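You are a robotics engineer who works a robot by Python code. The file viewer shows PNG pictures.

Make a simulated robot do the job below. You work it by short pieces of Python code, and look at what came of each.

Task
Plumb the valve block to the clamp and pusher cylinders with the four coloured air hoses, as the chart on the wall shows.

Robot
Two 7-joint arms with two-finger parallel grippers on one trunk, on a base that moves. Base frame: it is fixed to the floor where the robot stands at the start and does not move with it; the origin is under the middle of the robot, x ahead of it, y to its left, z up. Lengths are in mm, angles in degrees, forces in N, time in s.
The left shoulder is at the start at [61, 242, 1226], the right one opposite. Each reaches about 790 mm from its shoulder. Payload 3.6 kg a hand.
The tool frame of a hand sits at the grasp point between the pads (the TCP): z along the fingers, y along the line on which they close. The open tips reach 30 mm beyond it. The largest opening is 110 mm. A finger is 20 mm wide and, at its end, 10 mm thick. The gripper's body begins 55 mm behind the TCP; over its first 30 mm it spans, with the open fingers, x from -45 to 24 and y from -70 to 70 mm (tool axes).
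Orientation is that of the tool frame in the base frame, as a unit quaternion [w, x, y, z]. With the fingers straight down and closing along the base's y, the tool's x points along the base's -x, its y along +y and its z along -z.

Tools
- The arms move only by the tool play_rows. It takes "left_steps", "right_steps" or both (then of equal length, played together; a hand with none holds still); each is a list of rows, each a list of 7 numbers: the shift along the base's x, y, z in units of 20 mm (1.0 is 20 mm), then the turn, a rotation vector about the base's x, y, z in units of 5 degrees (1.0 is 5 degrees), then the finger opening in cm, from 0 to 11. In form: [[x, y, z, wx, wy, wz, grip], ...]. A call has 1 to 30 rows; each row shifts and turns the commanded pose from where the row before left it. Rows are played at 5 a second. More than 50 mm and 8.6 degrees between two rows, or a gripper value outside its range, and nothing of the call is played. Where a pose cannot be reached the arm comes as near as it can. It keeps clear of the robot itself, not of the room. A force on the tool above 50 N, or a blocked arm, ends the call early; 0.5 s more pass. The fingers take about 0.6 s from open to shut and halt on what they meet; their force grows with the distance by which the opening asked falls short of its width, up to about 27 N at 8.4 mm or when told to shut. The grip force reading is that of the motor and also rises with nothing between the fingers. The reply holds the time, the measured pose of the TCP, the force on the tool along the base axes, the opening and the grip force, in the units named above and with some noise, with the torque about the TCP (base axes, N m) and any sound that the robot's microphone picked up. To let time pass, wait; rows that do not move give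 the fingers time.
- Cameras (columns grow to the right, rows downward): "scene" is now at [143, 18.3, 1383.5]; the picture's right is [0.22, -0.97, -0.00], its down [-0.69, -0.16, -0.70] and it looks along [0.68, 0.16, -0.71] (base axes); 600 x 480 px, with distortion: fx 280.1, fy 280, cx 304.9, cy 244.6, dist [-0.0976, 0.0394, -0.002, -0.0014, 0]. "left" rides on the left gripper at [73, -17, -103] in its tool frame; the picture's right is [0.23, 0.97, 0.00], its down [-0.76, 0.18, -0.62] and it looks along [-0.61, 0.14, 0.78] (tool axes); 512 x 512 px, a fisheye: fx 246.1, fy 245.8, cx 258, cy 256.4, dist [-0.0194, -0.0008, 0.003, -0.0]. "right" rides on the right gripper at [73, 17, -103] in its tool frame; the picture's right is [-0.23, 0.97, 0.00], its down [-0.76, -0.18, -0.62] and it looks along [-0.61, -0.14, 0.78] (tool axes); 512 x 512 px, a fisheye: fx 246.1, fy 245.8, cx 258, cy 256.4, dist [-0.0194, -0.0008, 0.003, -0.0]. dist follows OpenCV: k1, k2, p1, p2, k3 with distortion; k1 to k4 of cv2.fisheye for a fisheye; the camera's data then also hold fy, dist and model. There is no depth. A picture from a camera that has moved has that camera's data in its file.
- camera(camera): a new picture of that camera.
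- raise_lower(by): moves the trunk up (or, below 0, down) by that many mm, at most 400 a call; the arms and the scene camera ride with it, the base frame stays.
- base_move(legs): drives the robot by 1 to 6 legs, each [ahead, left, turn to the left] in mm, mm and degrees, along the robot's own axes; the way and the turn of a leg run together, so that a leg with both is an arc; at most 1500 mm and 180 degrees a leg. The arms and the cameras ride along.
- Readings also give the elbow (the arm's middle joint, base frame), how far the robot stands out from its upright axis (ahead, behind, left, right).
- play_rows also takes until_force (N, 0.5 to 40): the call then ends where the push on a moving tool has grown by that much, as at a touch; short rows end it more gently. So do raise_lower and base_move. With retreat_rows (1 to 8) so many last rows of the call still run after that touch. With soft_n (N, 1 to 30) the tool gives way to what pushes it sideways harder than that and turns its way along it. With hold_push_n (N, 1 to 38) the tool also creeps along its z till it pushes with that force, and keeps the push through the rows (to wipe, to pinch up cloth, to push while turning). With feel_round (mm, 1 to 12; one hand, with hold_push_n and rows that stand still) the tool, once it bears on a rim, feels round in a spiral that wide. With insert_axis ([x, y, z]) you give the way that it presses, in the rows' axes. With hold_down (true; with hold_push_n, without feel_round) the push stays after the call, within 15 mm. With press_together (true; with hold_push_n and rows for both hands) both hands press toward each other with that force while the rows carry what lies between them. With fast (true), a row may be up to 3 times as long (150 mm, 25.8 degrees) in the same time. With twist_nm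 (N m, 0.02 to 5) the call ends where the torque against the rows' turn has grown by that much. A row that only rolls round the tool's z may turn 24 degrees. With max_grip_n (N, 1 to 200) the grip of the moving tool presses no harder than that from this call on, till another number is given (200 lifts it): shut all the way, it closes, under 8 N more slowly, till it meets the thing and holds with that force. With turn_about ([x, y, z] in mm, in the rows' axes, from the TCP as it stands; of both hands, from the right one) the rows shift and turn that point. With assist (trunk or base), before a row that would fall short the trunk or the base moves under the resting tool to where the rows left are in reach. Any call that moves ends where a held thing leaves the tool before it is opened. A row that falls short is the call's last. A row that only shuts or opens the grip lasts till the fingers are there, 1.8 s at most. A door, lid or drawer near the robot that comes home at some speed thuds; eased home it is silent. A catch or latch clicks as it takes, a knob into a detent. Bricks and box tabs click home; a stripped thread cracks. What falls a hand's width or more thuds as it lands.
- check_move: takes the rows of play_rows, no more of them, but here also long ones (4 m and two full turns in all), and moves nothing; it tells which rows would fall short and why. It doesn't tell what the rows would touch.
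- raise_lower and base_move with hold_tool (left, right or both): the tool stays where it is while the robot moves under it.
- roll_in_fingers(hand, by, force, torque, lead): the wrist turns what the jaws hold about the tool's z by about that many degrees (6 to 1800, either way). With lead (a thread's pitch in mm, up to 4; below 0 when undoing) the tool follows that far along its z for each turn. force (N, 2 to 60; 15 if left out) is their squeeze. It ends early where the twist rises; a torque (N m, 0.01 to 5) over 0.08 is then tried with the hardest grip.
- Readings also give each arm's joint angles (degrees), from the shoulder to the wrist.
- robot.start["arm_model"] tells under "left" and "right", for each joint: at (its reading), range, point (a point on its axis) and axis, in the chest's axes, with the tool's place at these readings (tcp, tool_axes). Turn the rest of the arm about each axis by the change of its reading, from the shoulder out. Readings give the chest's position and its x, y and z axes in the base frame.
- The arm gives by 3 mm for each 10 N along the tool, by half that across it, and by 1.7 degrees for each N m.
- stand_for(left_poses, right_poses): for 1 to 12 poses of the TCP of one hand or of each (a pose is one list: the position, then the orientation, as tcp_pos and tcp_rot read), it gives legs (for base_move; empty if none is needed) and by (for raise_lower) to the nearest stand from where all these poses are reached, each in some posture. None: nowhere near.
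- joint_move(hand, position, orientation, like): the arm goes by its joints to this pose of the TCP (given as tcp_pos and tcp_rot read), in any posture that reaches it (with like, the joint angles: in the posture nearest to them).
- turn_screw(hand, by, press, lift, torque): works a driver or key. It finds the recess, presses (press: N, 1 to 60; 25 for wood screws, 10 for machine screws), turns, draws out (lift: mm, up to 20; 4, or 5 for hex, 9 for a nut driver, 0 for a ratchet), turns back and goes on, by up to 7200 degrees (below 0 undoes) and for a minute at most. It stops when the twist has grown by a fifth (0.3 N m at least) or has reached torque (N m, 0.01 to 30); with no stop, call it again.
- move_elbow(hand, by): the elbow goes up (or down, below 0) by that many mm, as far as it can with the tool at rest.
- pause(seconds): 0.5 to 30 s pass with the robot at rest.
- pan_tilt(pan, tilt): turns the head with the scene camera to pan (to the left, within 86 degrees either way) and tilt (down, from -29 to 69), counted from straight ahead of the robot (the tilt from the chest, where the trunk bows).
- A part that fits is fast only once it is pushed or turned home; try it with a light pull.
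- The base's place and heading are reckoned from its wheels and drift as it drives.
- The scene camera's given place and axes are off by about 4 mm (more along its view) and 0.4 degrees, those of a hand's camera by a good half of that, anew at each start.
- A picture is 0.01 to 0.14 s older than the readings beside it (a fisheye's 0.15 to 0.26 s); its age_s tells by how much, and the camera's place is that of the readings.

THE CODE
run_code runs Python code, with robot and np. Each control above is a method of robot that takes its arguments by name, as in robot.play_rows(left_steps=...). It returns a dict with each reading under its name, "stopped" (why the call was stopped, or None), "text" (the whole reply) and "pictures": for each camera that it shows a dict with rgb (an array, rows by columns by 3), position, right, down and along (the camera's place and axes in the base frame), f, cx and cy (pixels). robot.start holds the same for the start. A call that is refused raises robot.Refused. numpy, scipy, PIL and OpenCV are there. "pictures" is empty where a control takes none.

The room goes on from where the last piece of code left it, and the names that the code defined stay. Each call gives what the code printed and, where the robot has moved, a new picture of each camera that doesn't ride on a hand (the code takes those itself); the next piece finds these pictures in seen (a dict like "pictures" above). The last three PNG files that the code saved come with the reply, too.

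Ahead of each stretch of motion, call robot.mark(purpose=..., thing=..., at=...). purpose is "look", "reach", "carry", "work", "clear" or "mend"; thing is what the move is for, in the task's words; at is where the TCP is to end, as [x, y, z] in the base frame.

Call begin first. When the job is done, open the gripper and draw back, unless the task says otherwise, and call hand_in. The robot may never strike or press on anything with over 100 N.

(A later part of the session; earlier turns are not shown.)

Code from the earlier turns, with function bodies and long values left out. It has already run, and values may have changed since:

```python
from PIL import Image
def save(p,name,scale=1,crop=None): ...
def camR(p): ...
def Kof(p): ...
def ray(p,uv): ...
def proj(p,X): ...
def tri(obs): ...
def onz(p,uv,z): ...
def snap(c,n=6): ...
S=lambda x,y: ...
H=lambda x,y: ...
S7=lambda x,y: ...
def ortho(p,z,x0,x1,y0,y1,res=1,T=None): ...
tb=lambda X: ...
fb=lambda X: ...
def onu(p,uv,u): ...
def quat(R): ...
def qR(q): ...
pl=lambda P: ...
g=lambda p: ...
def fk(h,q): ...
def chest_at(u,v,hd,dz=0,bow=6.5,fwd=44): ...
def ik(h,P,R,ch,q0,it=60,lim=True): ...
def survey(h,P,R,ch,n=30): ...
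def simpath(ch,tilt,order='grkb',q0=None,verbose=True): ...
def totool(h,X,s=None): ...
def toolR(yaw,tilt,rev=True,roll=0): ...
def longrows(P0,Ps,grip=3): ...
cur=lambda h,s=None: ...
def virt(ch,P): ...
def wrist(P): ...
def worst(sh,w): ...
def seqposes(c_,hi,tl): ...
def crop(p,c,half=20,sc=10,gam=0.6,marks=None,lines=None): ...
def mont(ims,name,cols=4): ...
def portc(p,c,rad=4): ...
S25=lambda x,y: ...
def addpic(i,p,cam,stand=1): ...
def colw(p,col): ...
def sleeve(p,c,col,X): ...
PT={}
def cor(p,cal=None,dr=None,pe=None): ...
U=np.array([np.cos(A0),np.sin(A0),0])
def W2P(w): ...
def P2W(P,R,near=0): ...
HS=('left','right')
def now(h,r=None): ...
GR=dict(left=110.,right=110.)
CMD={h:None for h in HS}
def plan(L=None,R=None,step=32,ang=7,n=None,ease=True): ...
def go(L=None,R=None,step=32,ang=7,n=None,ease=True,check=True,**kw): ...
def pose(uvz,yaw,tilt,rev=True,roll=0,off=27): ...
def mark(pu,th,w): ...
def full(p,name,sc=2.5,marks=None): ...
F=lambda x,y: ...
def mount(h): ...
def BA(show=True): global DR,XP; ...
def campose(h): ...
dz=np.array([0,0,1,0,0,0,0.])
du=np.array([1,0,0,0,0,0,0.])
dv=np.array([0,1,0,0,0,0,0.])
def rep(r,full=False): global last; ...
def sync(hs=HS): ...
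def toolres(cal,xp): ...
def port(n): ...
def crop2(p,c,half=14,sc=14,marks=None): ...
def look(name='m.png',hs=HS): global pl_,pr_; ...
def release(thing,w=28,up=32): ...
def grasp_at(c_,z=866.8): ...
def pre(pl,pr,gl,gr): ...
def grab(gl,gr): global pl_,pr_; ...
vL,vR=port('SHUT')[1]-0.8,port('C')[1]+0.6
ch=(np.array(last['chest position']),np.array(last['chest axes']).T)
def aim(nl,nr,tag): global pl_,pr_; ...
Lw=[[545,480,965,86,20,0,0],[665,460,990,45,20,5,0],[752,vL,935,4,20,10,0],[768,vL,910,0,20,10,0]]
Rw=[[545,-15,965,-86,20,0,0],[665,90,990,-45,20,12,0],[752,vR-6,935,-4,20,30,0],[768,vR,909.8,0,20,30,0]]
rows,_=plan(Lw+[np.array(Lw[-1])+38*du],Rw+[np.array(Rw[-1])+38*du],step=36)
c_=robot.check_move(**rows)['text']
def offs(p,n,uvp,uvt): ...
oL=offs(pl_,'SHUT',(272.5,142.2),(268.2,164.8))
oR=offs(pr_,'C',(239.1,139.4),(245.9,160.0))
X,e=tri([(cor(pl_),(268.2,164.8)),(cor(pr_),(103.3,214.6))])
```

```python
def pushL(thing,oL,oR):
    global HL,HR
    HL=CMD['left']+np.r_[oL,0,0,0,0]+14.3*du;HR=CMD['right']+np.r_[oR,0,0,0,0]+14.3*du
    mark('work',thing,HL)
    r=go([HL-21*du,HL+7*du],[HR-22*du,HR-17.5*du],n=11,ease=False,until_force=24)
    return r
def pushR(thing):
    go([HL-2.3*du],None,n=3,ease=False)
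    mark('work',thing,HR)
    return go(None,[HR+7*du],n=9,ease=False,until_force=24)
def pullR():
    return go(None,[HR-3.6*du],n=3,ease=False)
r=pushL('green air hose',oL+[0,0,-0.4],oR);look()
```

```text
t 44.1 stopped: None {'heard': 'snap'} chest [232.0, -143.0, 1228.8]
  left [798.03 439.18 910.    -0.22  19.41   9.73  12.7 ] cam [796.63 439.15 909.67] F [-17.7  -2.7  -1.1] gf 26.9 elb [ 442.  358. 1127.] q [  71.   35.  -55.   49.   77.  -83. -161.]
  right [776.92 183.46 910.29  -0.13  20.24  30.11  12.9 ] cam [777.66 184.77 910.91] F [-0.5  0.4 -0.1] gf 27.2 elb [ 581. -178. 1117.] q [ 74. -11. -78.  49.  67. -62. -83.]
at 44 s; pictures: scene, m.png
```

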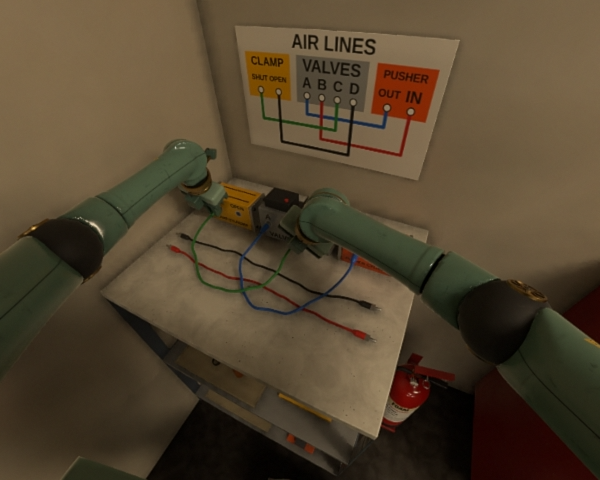

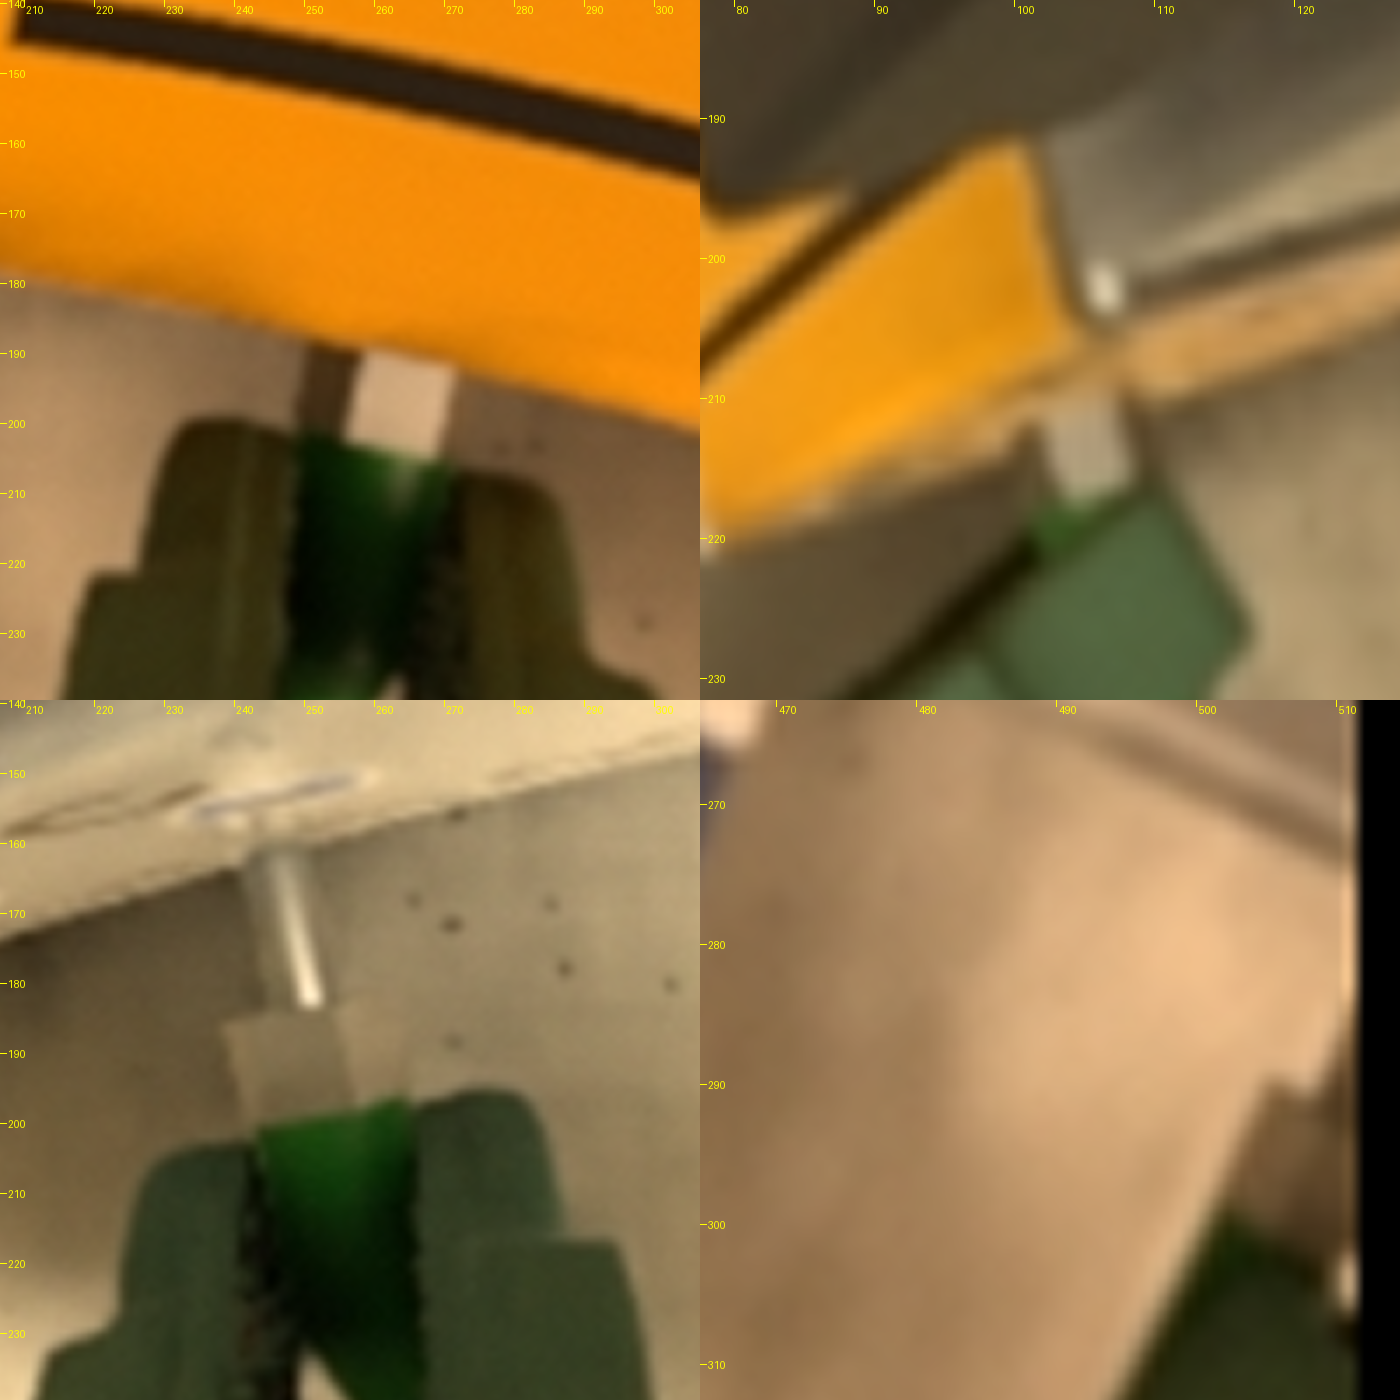

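```python
def pushR(thing):
    go([HL-1.0*du],None,n=3,ease=False)
    mark('work',thing,HR)
    return go(None,[HR+7*du],n=9,ease=False,until_force=24)
HR[1]-=0.3
r=pushR('green air hose')
if 'snap' in str(r.get('heard')) and not r['stopped']: pullR()
look()
```

```text
t 44.9 stopped: None {} chest [235.8, -141.2, 1228.6]
  left [798.01 439.08 909.64  -0.12  20.21   9.92  12.7 ] cam [796.36 438.03 908.3 ] F [-0.2  1.3 -1.5] gf 27.0 elb [ 434.  364. 1120.] q [  70.   36.  -55.   52.   77.  -83. -160.]
  right [779.24 184.31 909.13  -0.3   20.07  29.98  12.9 ] cam [778.77 185.13 909.54] F [0.8 0.3 0. ] gf 27.2 elb [ 582. -184. 1113.] q [ 74. -11. -78.  49.  67. -62. -83.]
t 47.4 stopped: stopped in row 9 (right hand): the force on the tool changed by as much as was asked; the commanded pose now lies on the row's line, as far along as the tool got {'heard': 'snap'} chest [233.1, -142.4, 1228.0]
  left [795.21 439.03 909.56  -0.14  20.36   9.83  12.7 ] cam [795.88 438.79 908.84] F [-3.  -0.3  0.3] gf 27.1 elb [ 434.  364. 1120.] q [  70.   36.  -55.   51.   77.  -82. -160.]
  right [795.79 184.32 908.87  -0.19  19.13  29.82  12.9 ] cam [795.94 185.15 908.97] F [-2.8 -1.5 -0.1] gf 26.9 elb [ 581. -164. 1121.] q [ 74. -14. -76.  40.  71. -60. -91.]
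at 47 s; pictures: scene, m.png
```

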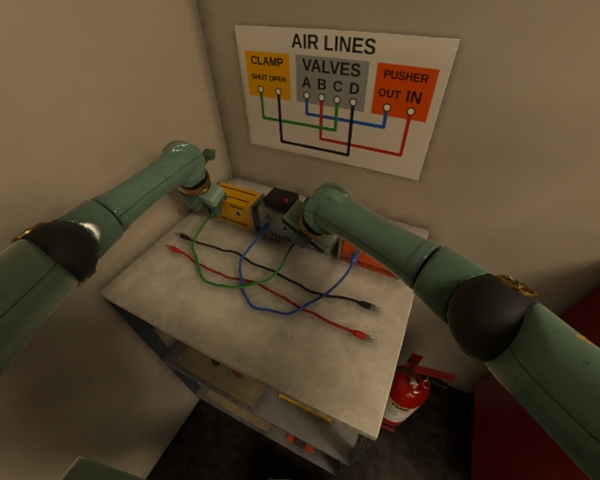

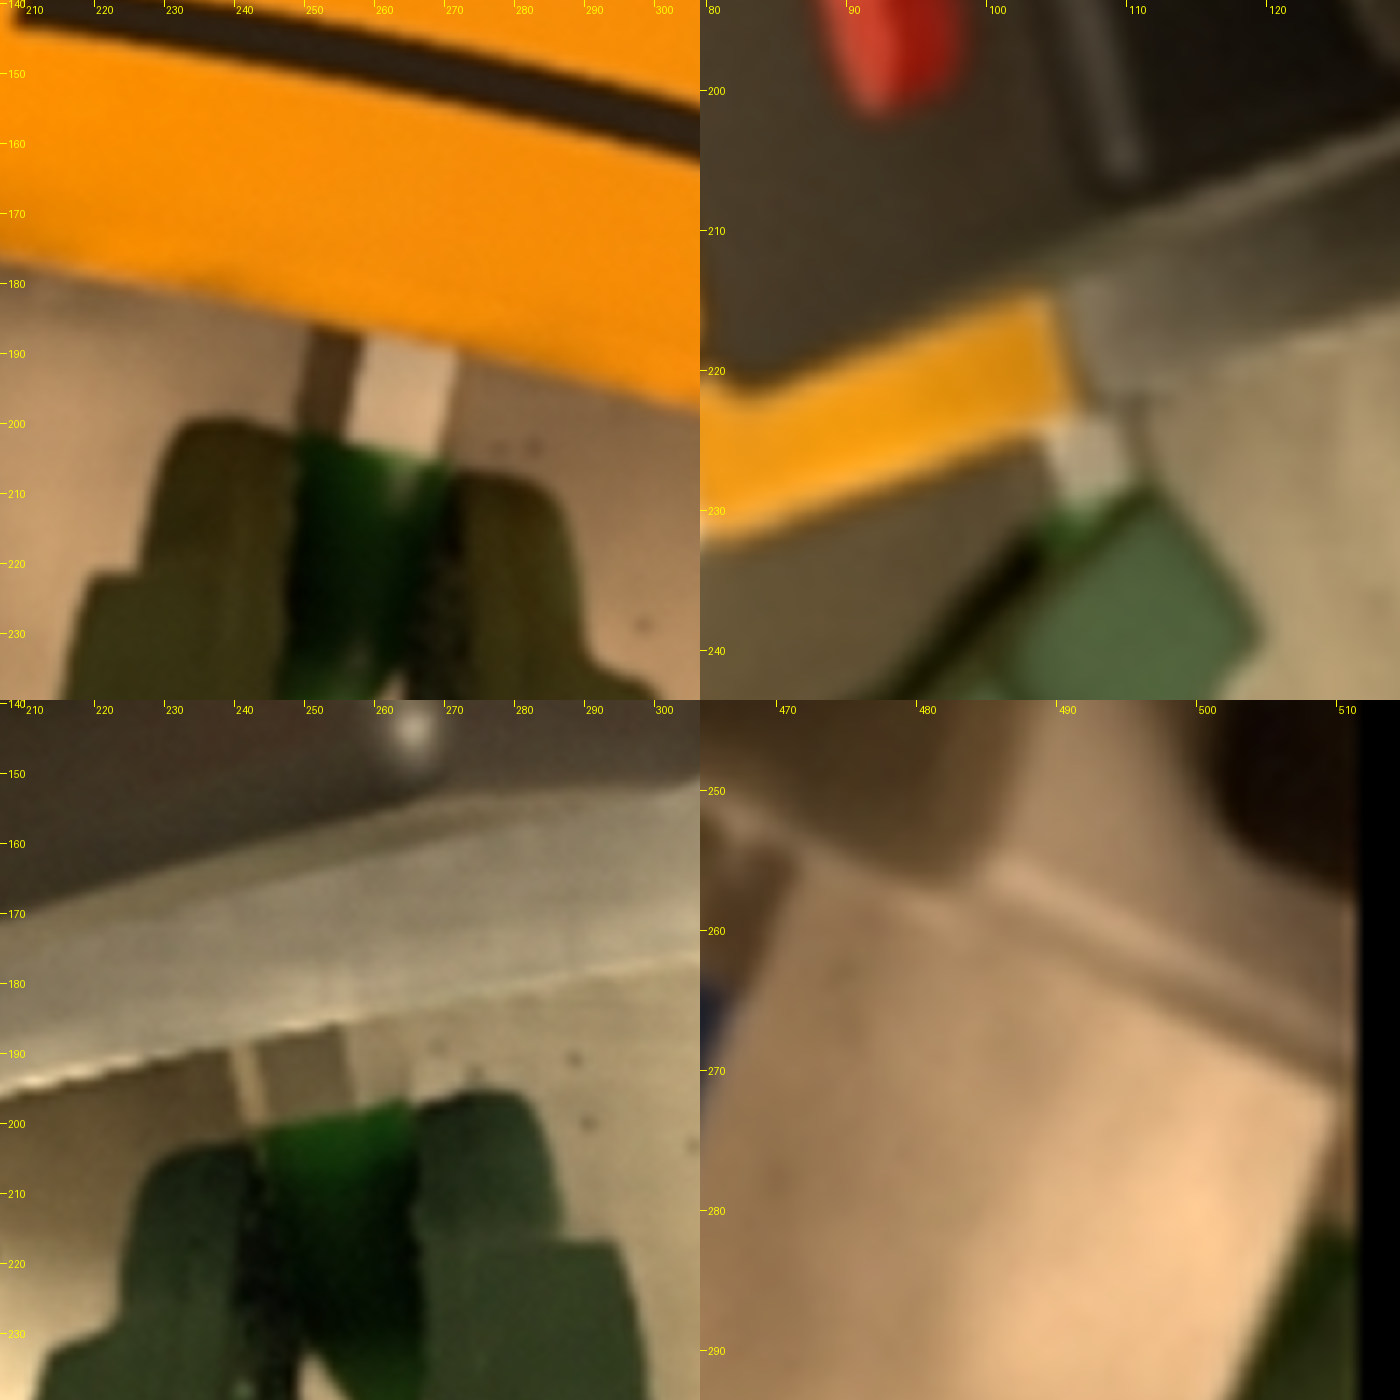

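```python
def avgsync():
    for h in HS: CMD[h]=np.r_[(campose(h)+now(h)[:6])/2,GR[h]]
avgsync()
go([CMD['left']-5*du],[CMD['right']-5*du],n=3,ease=False);look()
s9=snap('scene');addpic('s9',s9,'scene');Image.fromarray(ortho(g(cor(s9)),866,480,830,-130,560,0.45,fb)).save('o.png')
```

```text
t 48.4 stopped: None {} chest [236.3, -142.2, 1228.4]
  left [795.26 438.8  909.38   0.03  21.07   9.89  12.7 ] cam [795.67 438.25 908.79] F [7.8 3.6 1.8] gf 27.2 elb [ 430.  367. 1122.] q [  69.   37.  -55.   53.   77.  -82. -159.]
  right [795.82 184.94 909.11   0.14  20.31  30.19  12.9 ] cam [796.77 186.18 908.91] F [ 4.4 -0.9  1. ] gf 26.3 elb [ 581. -169. 1119.] q [ 74. -13. -77.  43.  68. -60. -89.]
at 48 s; pictures: scene, m.png, o.png
```

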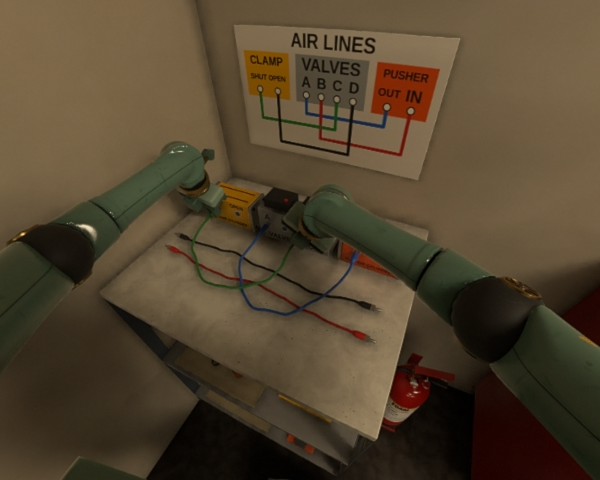

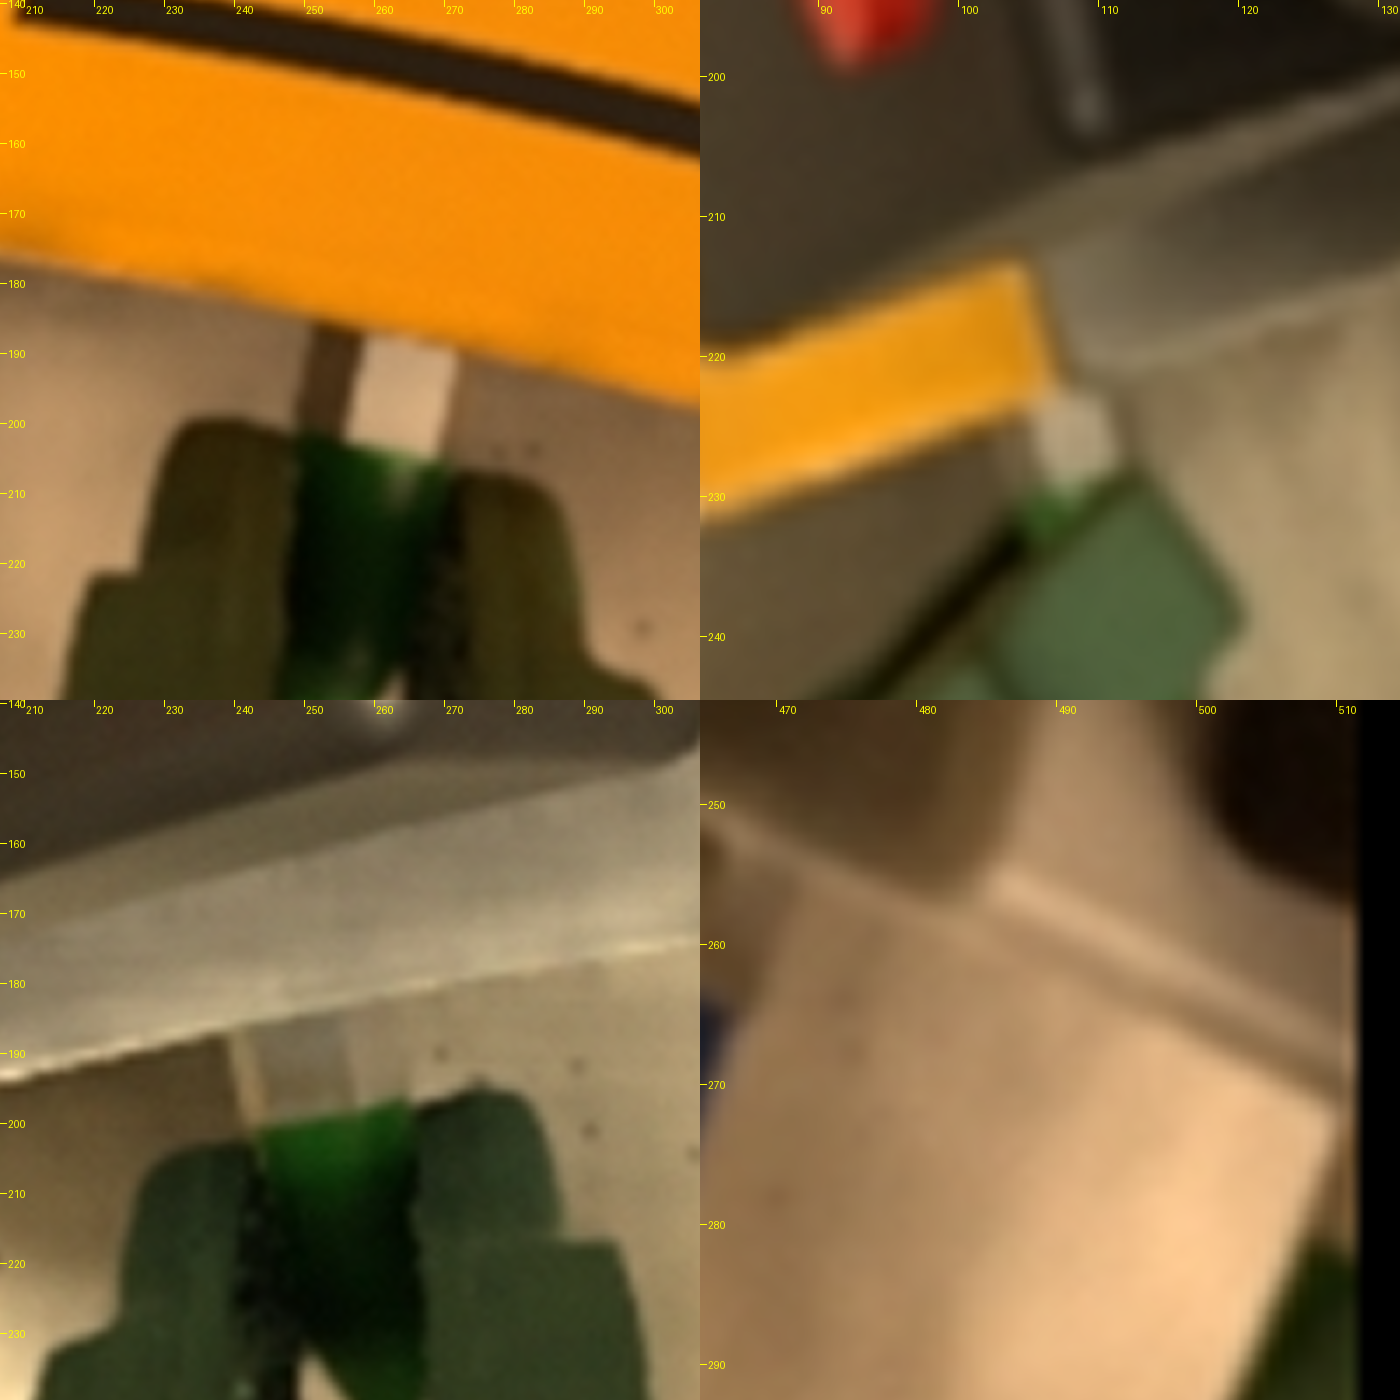

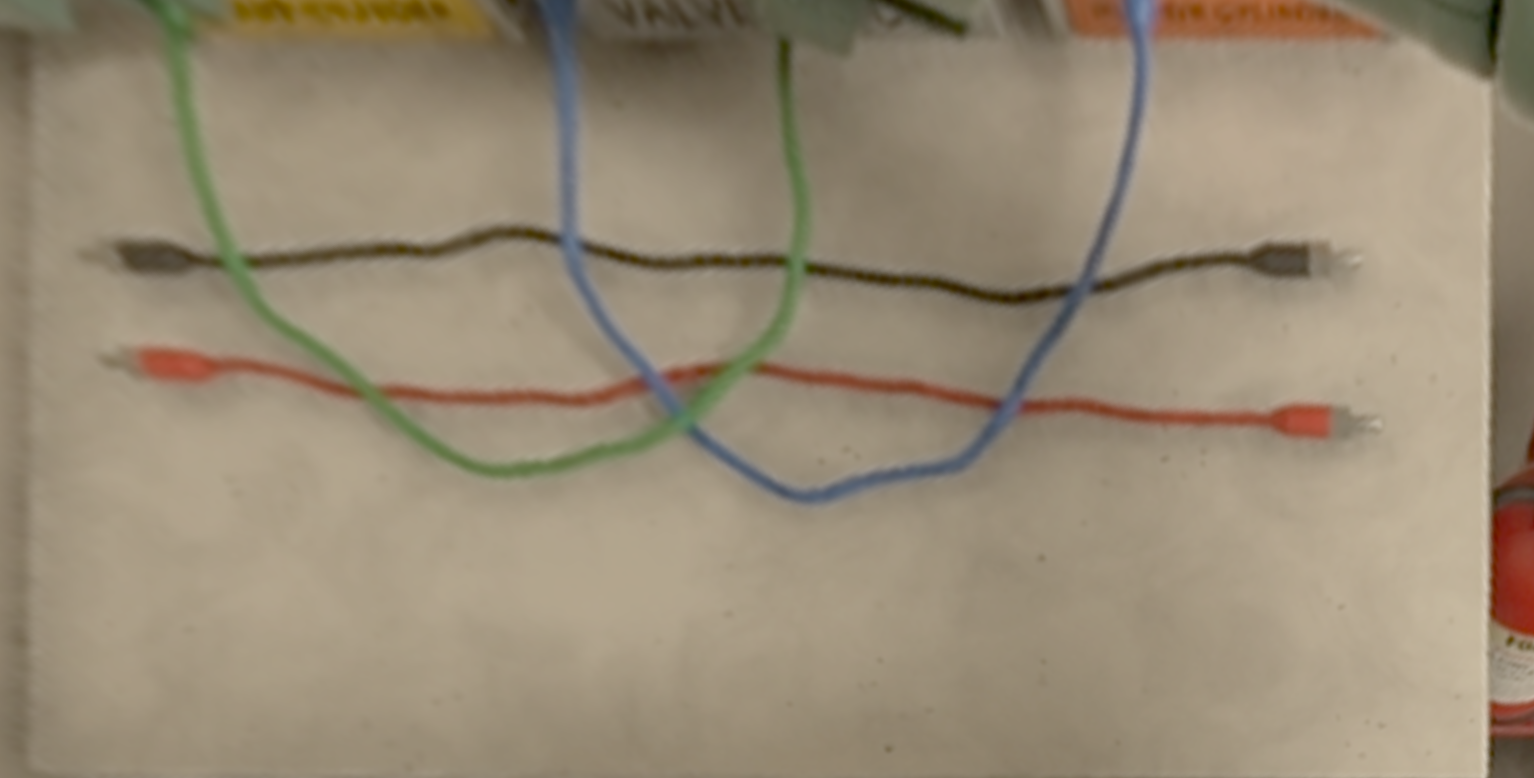

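```python
release('green air hose')
gl,gr=grasp_at('r')
mark('reach','red air hose',gl)
go([[725,455,962,45,20,4,28],gl+62*dz+4*du-3*dv,gl+22*dz],[[715,65,965,-45,20,12,28],gr+62*dz+5*du+8*dv,gr+22*dz],step=36,ang=7.5)
l7=snap('left');r7=snap('right');addpic('l10',l7,'left');addpic('r10',r7,'right')
pre(l7,r7,gl,gr)
```

```text
t 51.7 stopped: None {} chest [234.2, -140.7, 1228.7]
  left [781.92 434.2  940.04  -0.41  20.35   9.65  27.8 ] cam [782.24 432.89 939.58] F [0.5 0.1 0.9] gf 0.1 elb [ 417.  382. 1130.] q [  70.   41.  -54.   61.   80.  -89. -154.]
  right [780.93 167.23 941.77  -0.08  19.73  30.36  27.6 ] cam [780.55 167.69 942.47] F [0.5 0.4 0.4] gf 0.0 elb [ 599. -207. 1122.] q [ 75.  -6. -76.  59.  70. -69. -79.]
t 55.6 stopped: None {} chest [234.1, -140.6, 1228.7]
  left [665.68 480.64 889.33  90.08  20.04   0.24  27.8 ] cam [665.69 478.97 887.46] F [-0.3 -0.5 -0.2] gf 0.2 elb [ 377.  403. 1114.] q [  62.   48.  -57.   70.   82. -110.  -50.]
  right [639.56 -28.07 890.67 -89.58  20.85   0.43  27.6 ] cam [638.33 -27.02 891.26] F [ 0.9  0.5 -0.6] gf 0.1 elb [ 615. -236. 1145.] q [  82.    1.  -96.   79.  122. -127.   47.]
at 56 s; pictures: scene, m.png
```

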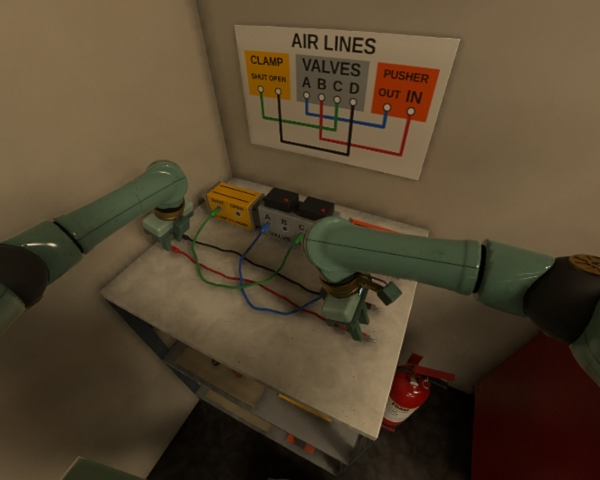

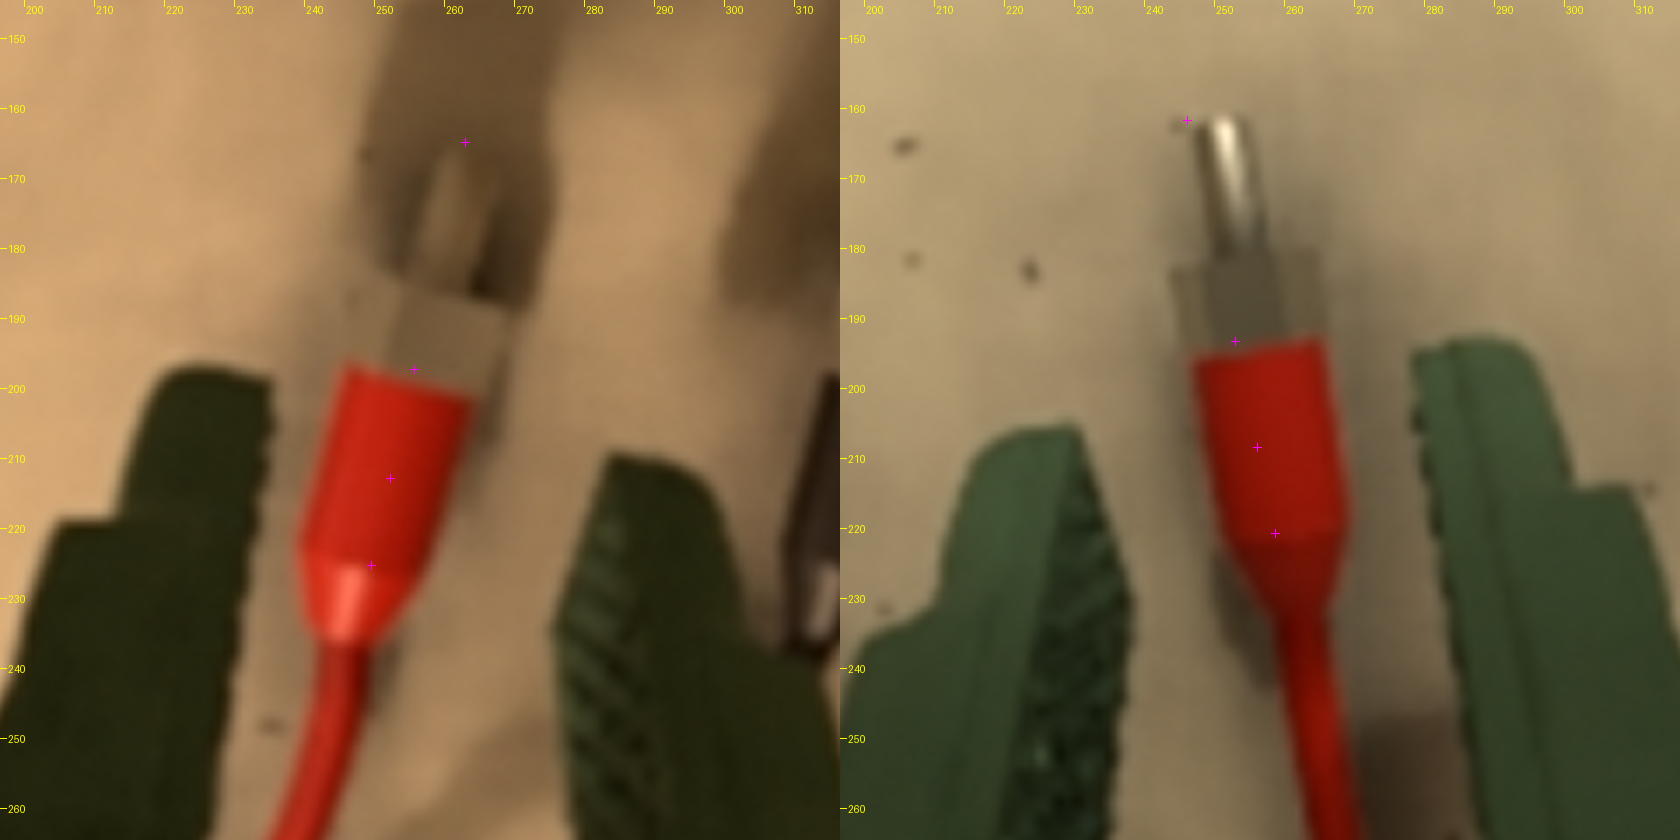

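```python
avgsync()
grab(gl-0.6*du-0.7*dv+0.4*dz,gr-1.2*du+0.1*dv+0.6*dz)
```

```text
t 57.3 stopped: None {} chest [234.0, -140.6, 1229.2]
  left [662.85 479.34 867.95  89.9   20.12   0.2   12.4 ] cam [662.29 479.57 867.54] F [-0.1 -0.2 -0.7] gf 27.0 elb [ 374.  402. 1107.] q [  61.   47.  -58.   69.   80. -106.  -51.]
  right [639.53 -29.8  866.14 -90.17  20.09  -0.21  12.8 ] cam [638.49 -30.28 866.82] F [-0.1 -0.   0.7] gf 27.3 elb [ 612. -239. 1123.] q [  78.    1.  -95.   77.  117. -126.   44.]
at 57 s; pictures: scene, m.png
```

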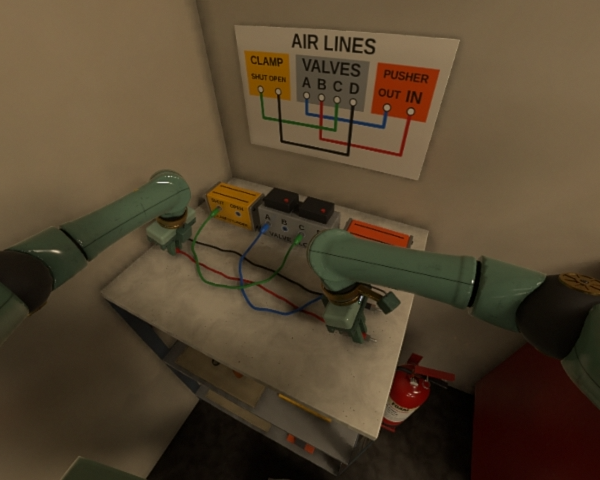

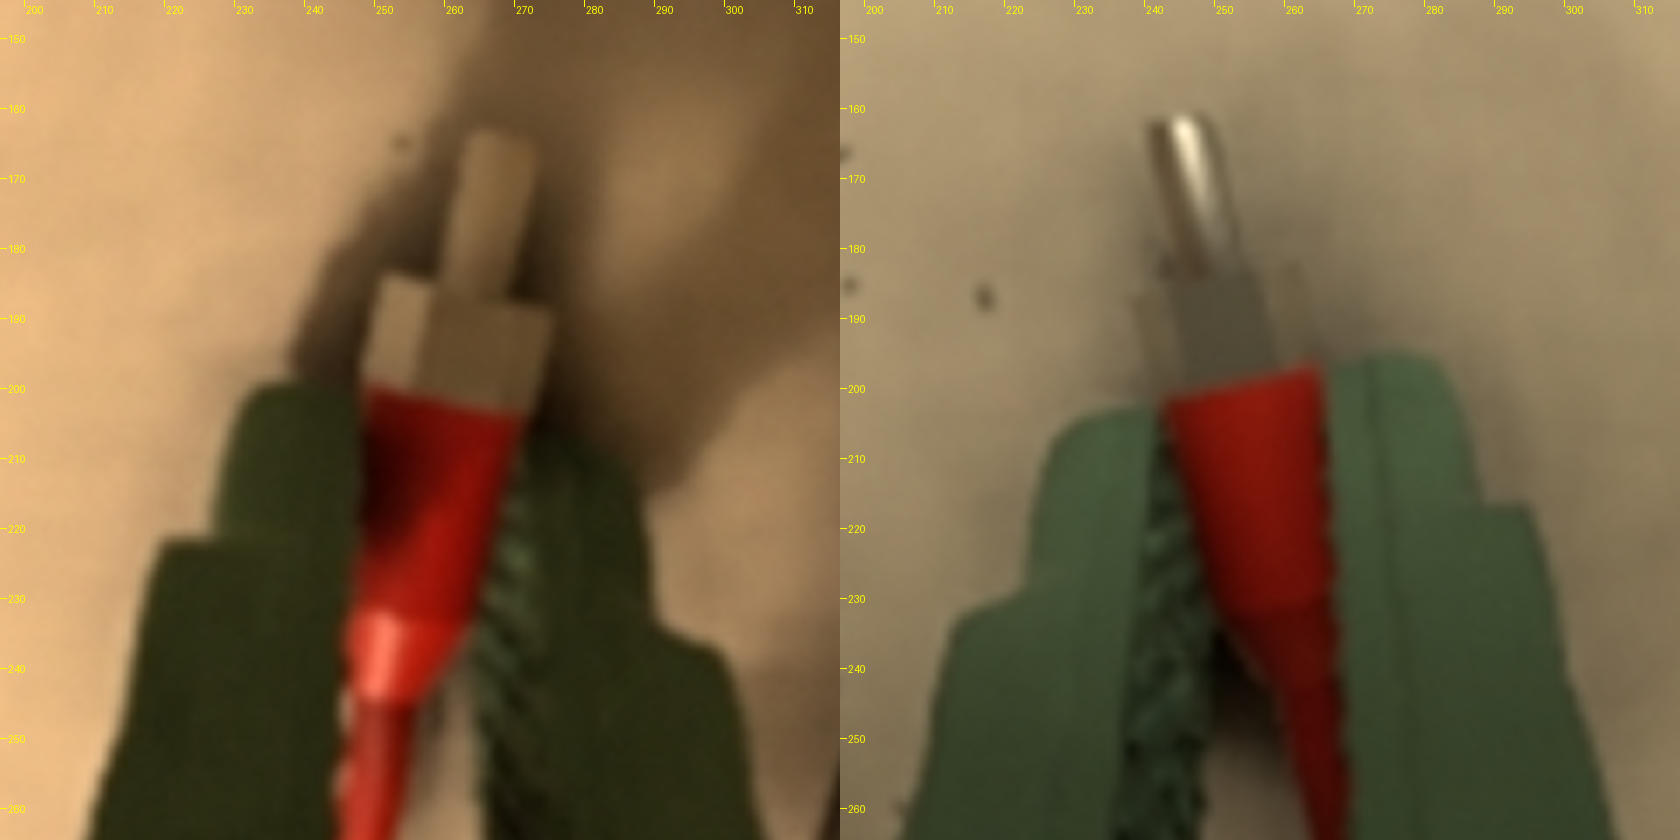

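```python
vL,vR=port('B')[1],port('IN')[1]+0.6
mark('carry','red air hose',[796,vL,909.5,0,20,0])
go([[635,479,876,90,20,0,0],[565,476,880,86,20,0,0],[542,470,915,84,20,0,0],[548,458,970,80,20,0,0]],[[620,-30,876,-90,20,0,0],[560,-33,880,-86,20,0,0],[542,-37,915,-84,20,0,0],[548,-40,970,-80,20,0,0]],step=24)
s9=snap('scene');crop(s9,(250,270),160,4).save('s.png')
```

```text
t 60.2 stopped: None {} chest [234.0, -140.5, 1229.0]
  left [547.61 458.7  970.59  80.46  19.74  -0.03  12.4 ] cam [547.64 458.47 969.44] F [ 0.1 -0.2  0.3] gf 26.9 elb [ 254.  456. 1173.] q [  56.   75.  -53.  110.   99. -116.  -42.]
  right [549.21 -41.64 969.68 -80.46  19.72   0.12  12.8 ] cam [547.96 -40.49 970.95] F [-0.6  0.3 -0.2] gf 27.0 elb [ 630. -241. 1207.] q [  94.    2.  -97.  105.  137. -128.   62.]
at 60 s; pictures: scene, s.png
```

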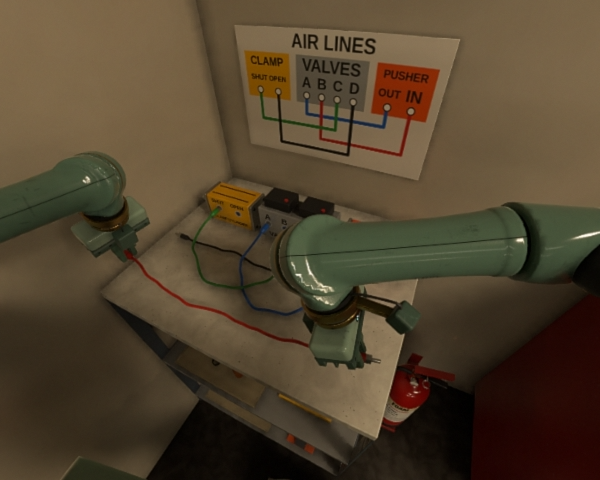

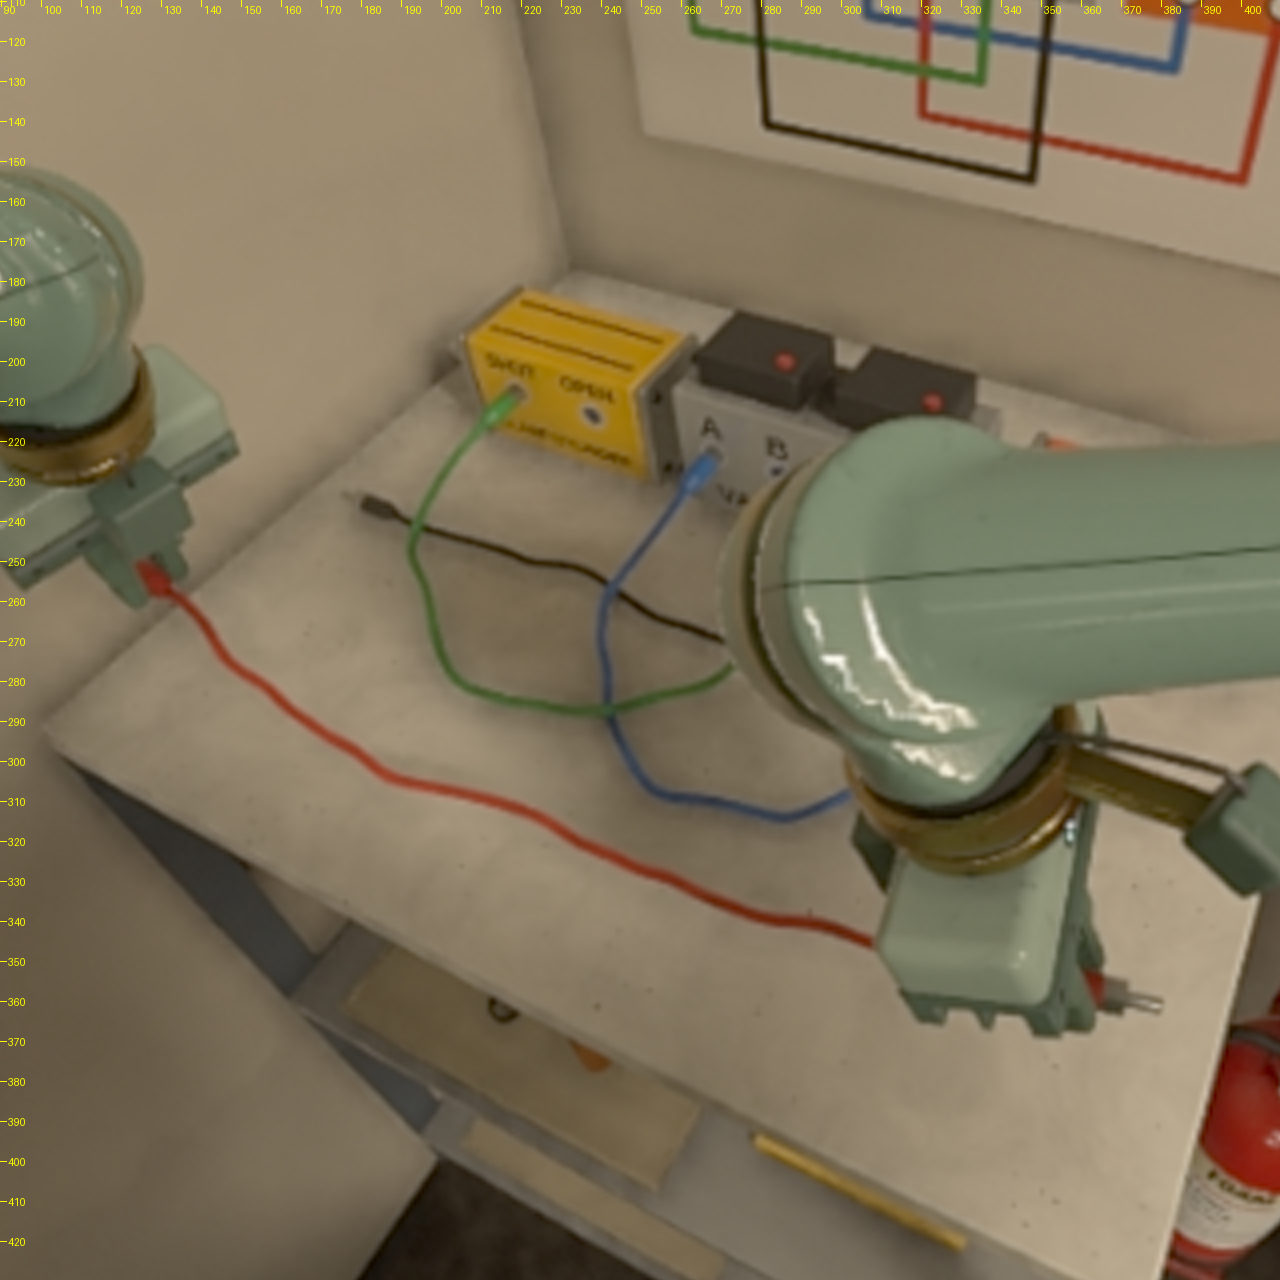

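```python
mark('carry','red air hose',[796,vL,909.5,0,20,0])
go([[660,345,992,42,20,0,0],[752,vL+3,940,4,20,0,0],[768,vL,909.7,0,20,0,0]],[[660,-34,992,-42,20,0,0],[752,vR,940,-4,20,0,0],[768,vR,909.3,0,20,0,0]],step=34)
aim('B','IN','11')
```

```text
t 63.9 stopped: None {} chest [234.1, -140.9, 1228.6]
  left [768.34 230.78 908.21   0.19  19.88   0.23  12.4 ] cam [768.24 230.35 908.55] F [-0.6 -0.2  0. ] gf 27.4 elb [ 428.  342. 1078.] q [  61.   32.  -54.   84.   79.  -99. -122.]
  right [769.77 -25.86 907.82  -0.33  19.93  -0.02  12.8 ] cam [768.78 -25.27 909.7 ] F [0.8 0.6 0.1] gf 27.0 elb [ 598. -294. 1069.] q [  64.   10.  -65.   84.   76. -119.  -68.]
at 64 s; pictures: scene, m.png
```

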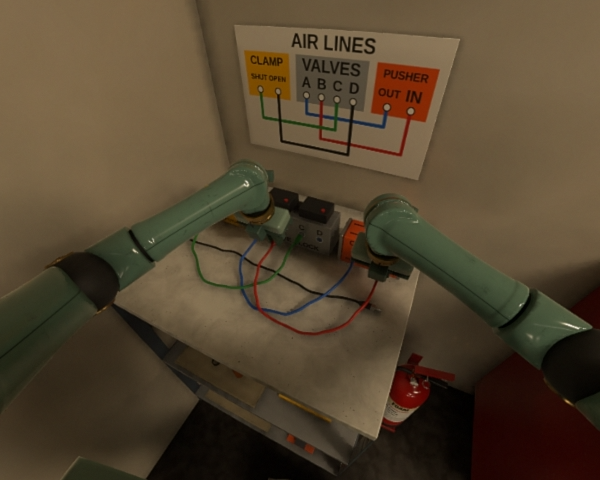

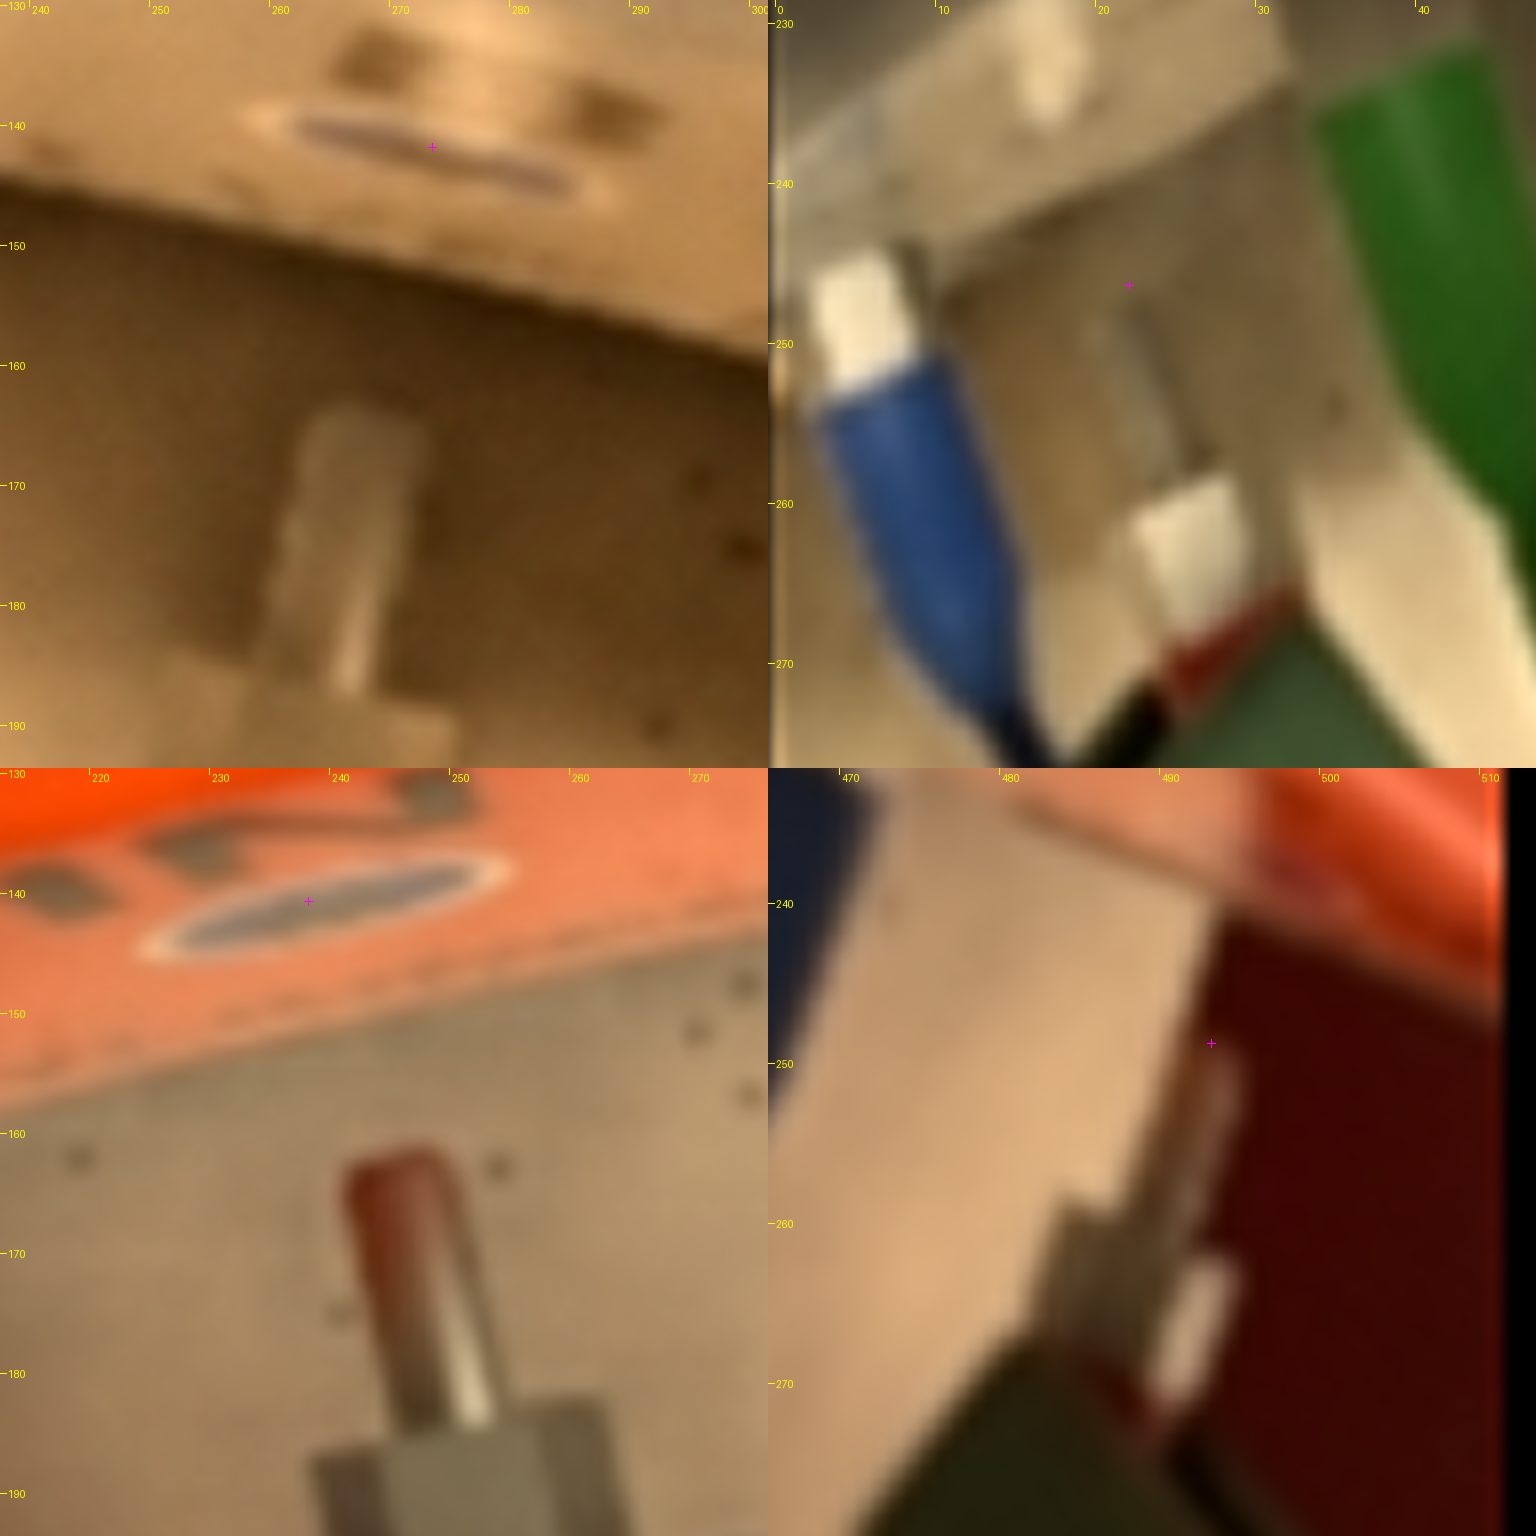

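```python
oL=offs(pl_,'B',(273.5,142.6),(268.4,163.6));oR=offs(pr_,'IN',(239.6,141.2),(245.3,161.3));print(oL,oR)
print(tb(tri([(cor(pl_),(268.4,163.6)),(cor(pr_),(21.5,247))])[0]),tb(tri([(cor(pl_),(493.5,248.5)),(cor(pr_),(245.3,161.3))])[0]))
r=pushL('red air hose',oL+[0,0,0.5],oR+[0,0,0.3]);look()
```

```text
[13.25 -0.08  0.01] [12.98  0.61  0.07]
[802.64 231.02 909.35] [803.15 -25.53 909.73]
t 67.2 stopped: None {'heard': 'snap'} chest [232.0, -141.2, 1228.1]
  left [797.01 230.61 911.13   0.16  18.75   0.    12.4 ] cam [795.45 230.5  910.33] F [-20.4  -0.4   1.6] gf 27.2 elb [ 452.  321. 1086.] q [  64.   26.  -54.   73.   79.  -98. -128.]
  right [777.58 -23.88 907.74  -0.33  20.04  -0.01  12.8 ] cam [778.69 -24.83 909.23] F [ 0.3  0.1 -0.9] gf 26.9 elb [ 598. -291. 1071.] q [  65.    9.  -65.   81.   75. -117.  -71.]
at 67 s; pictures: scene, m.png
```

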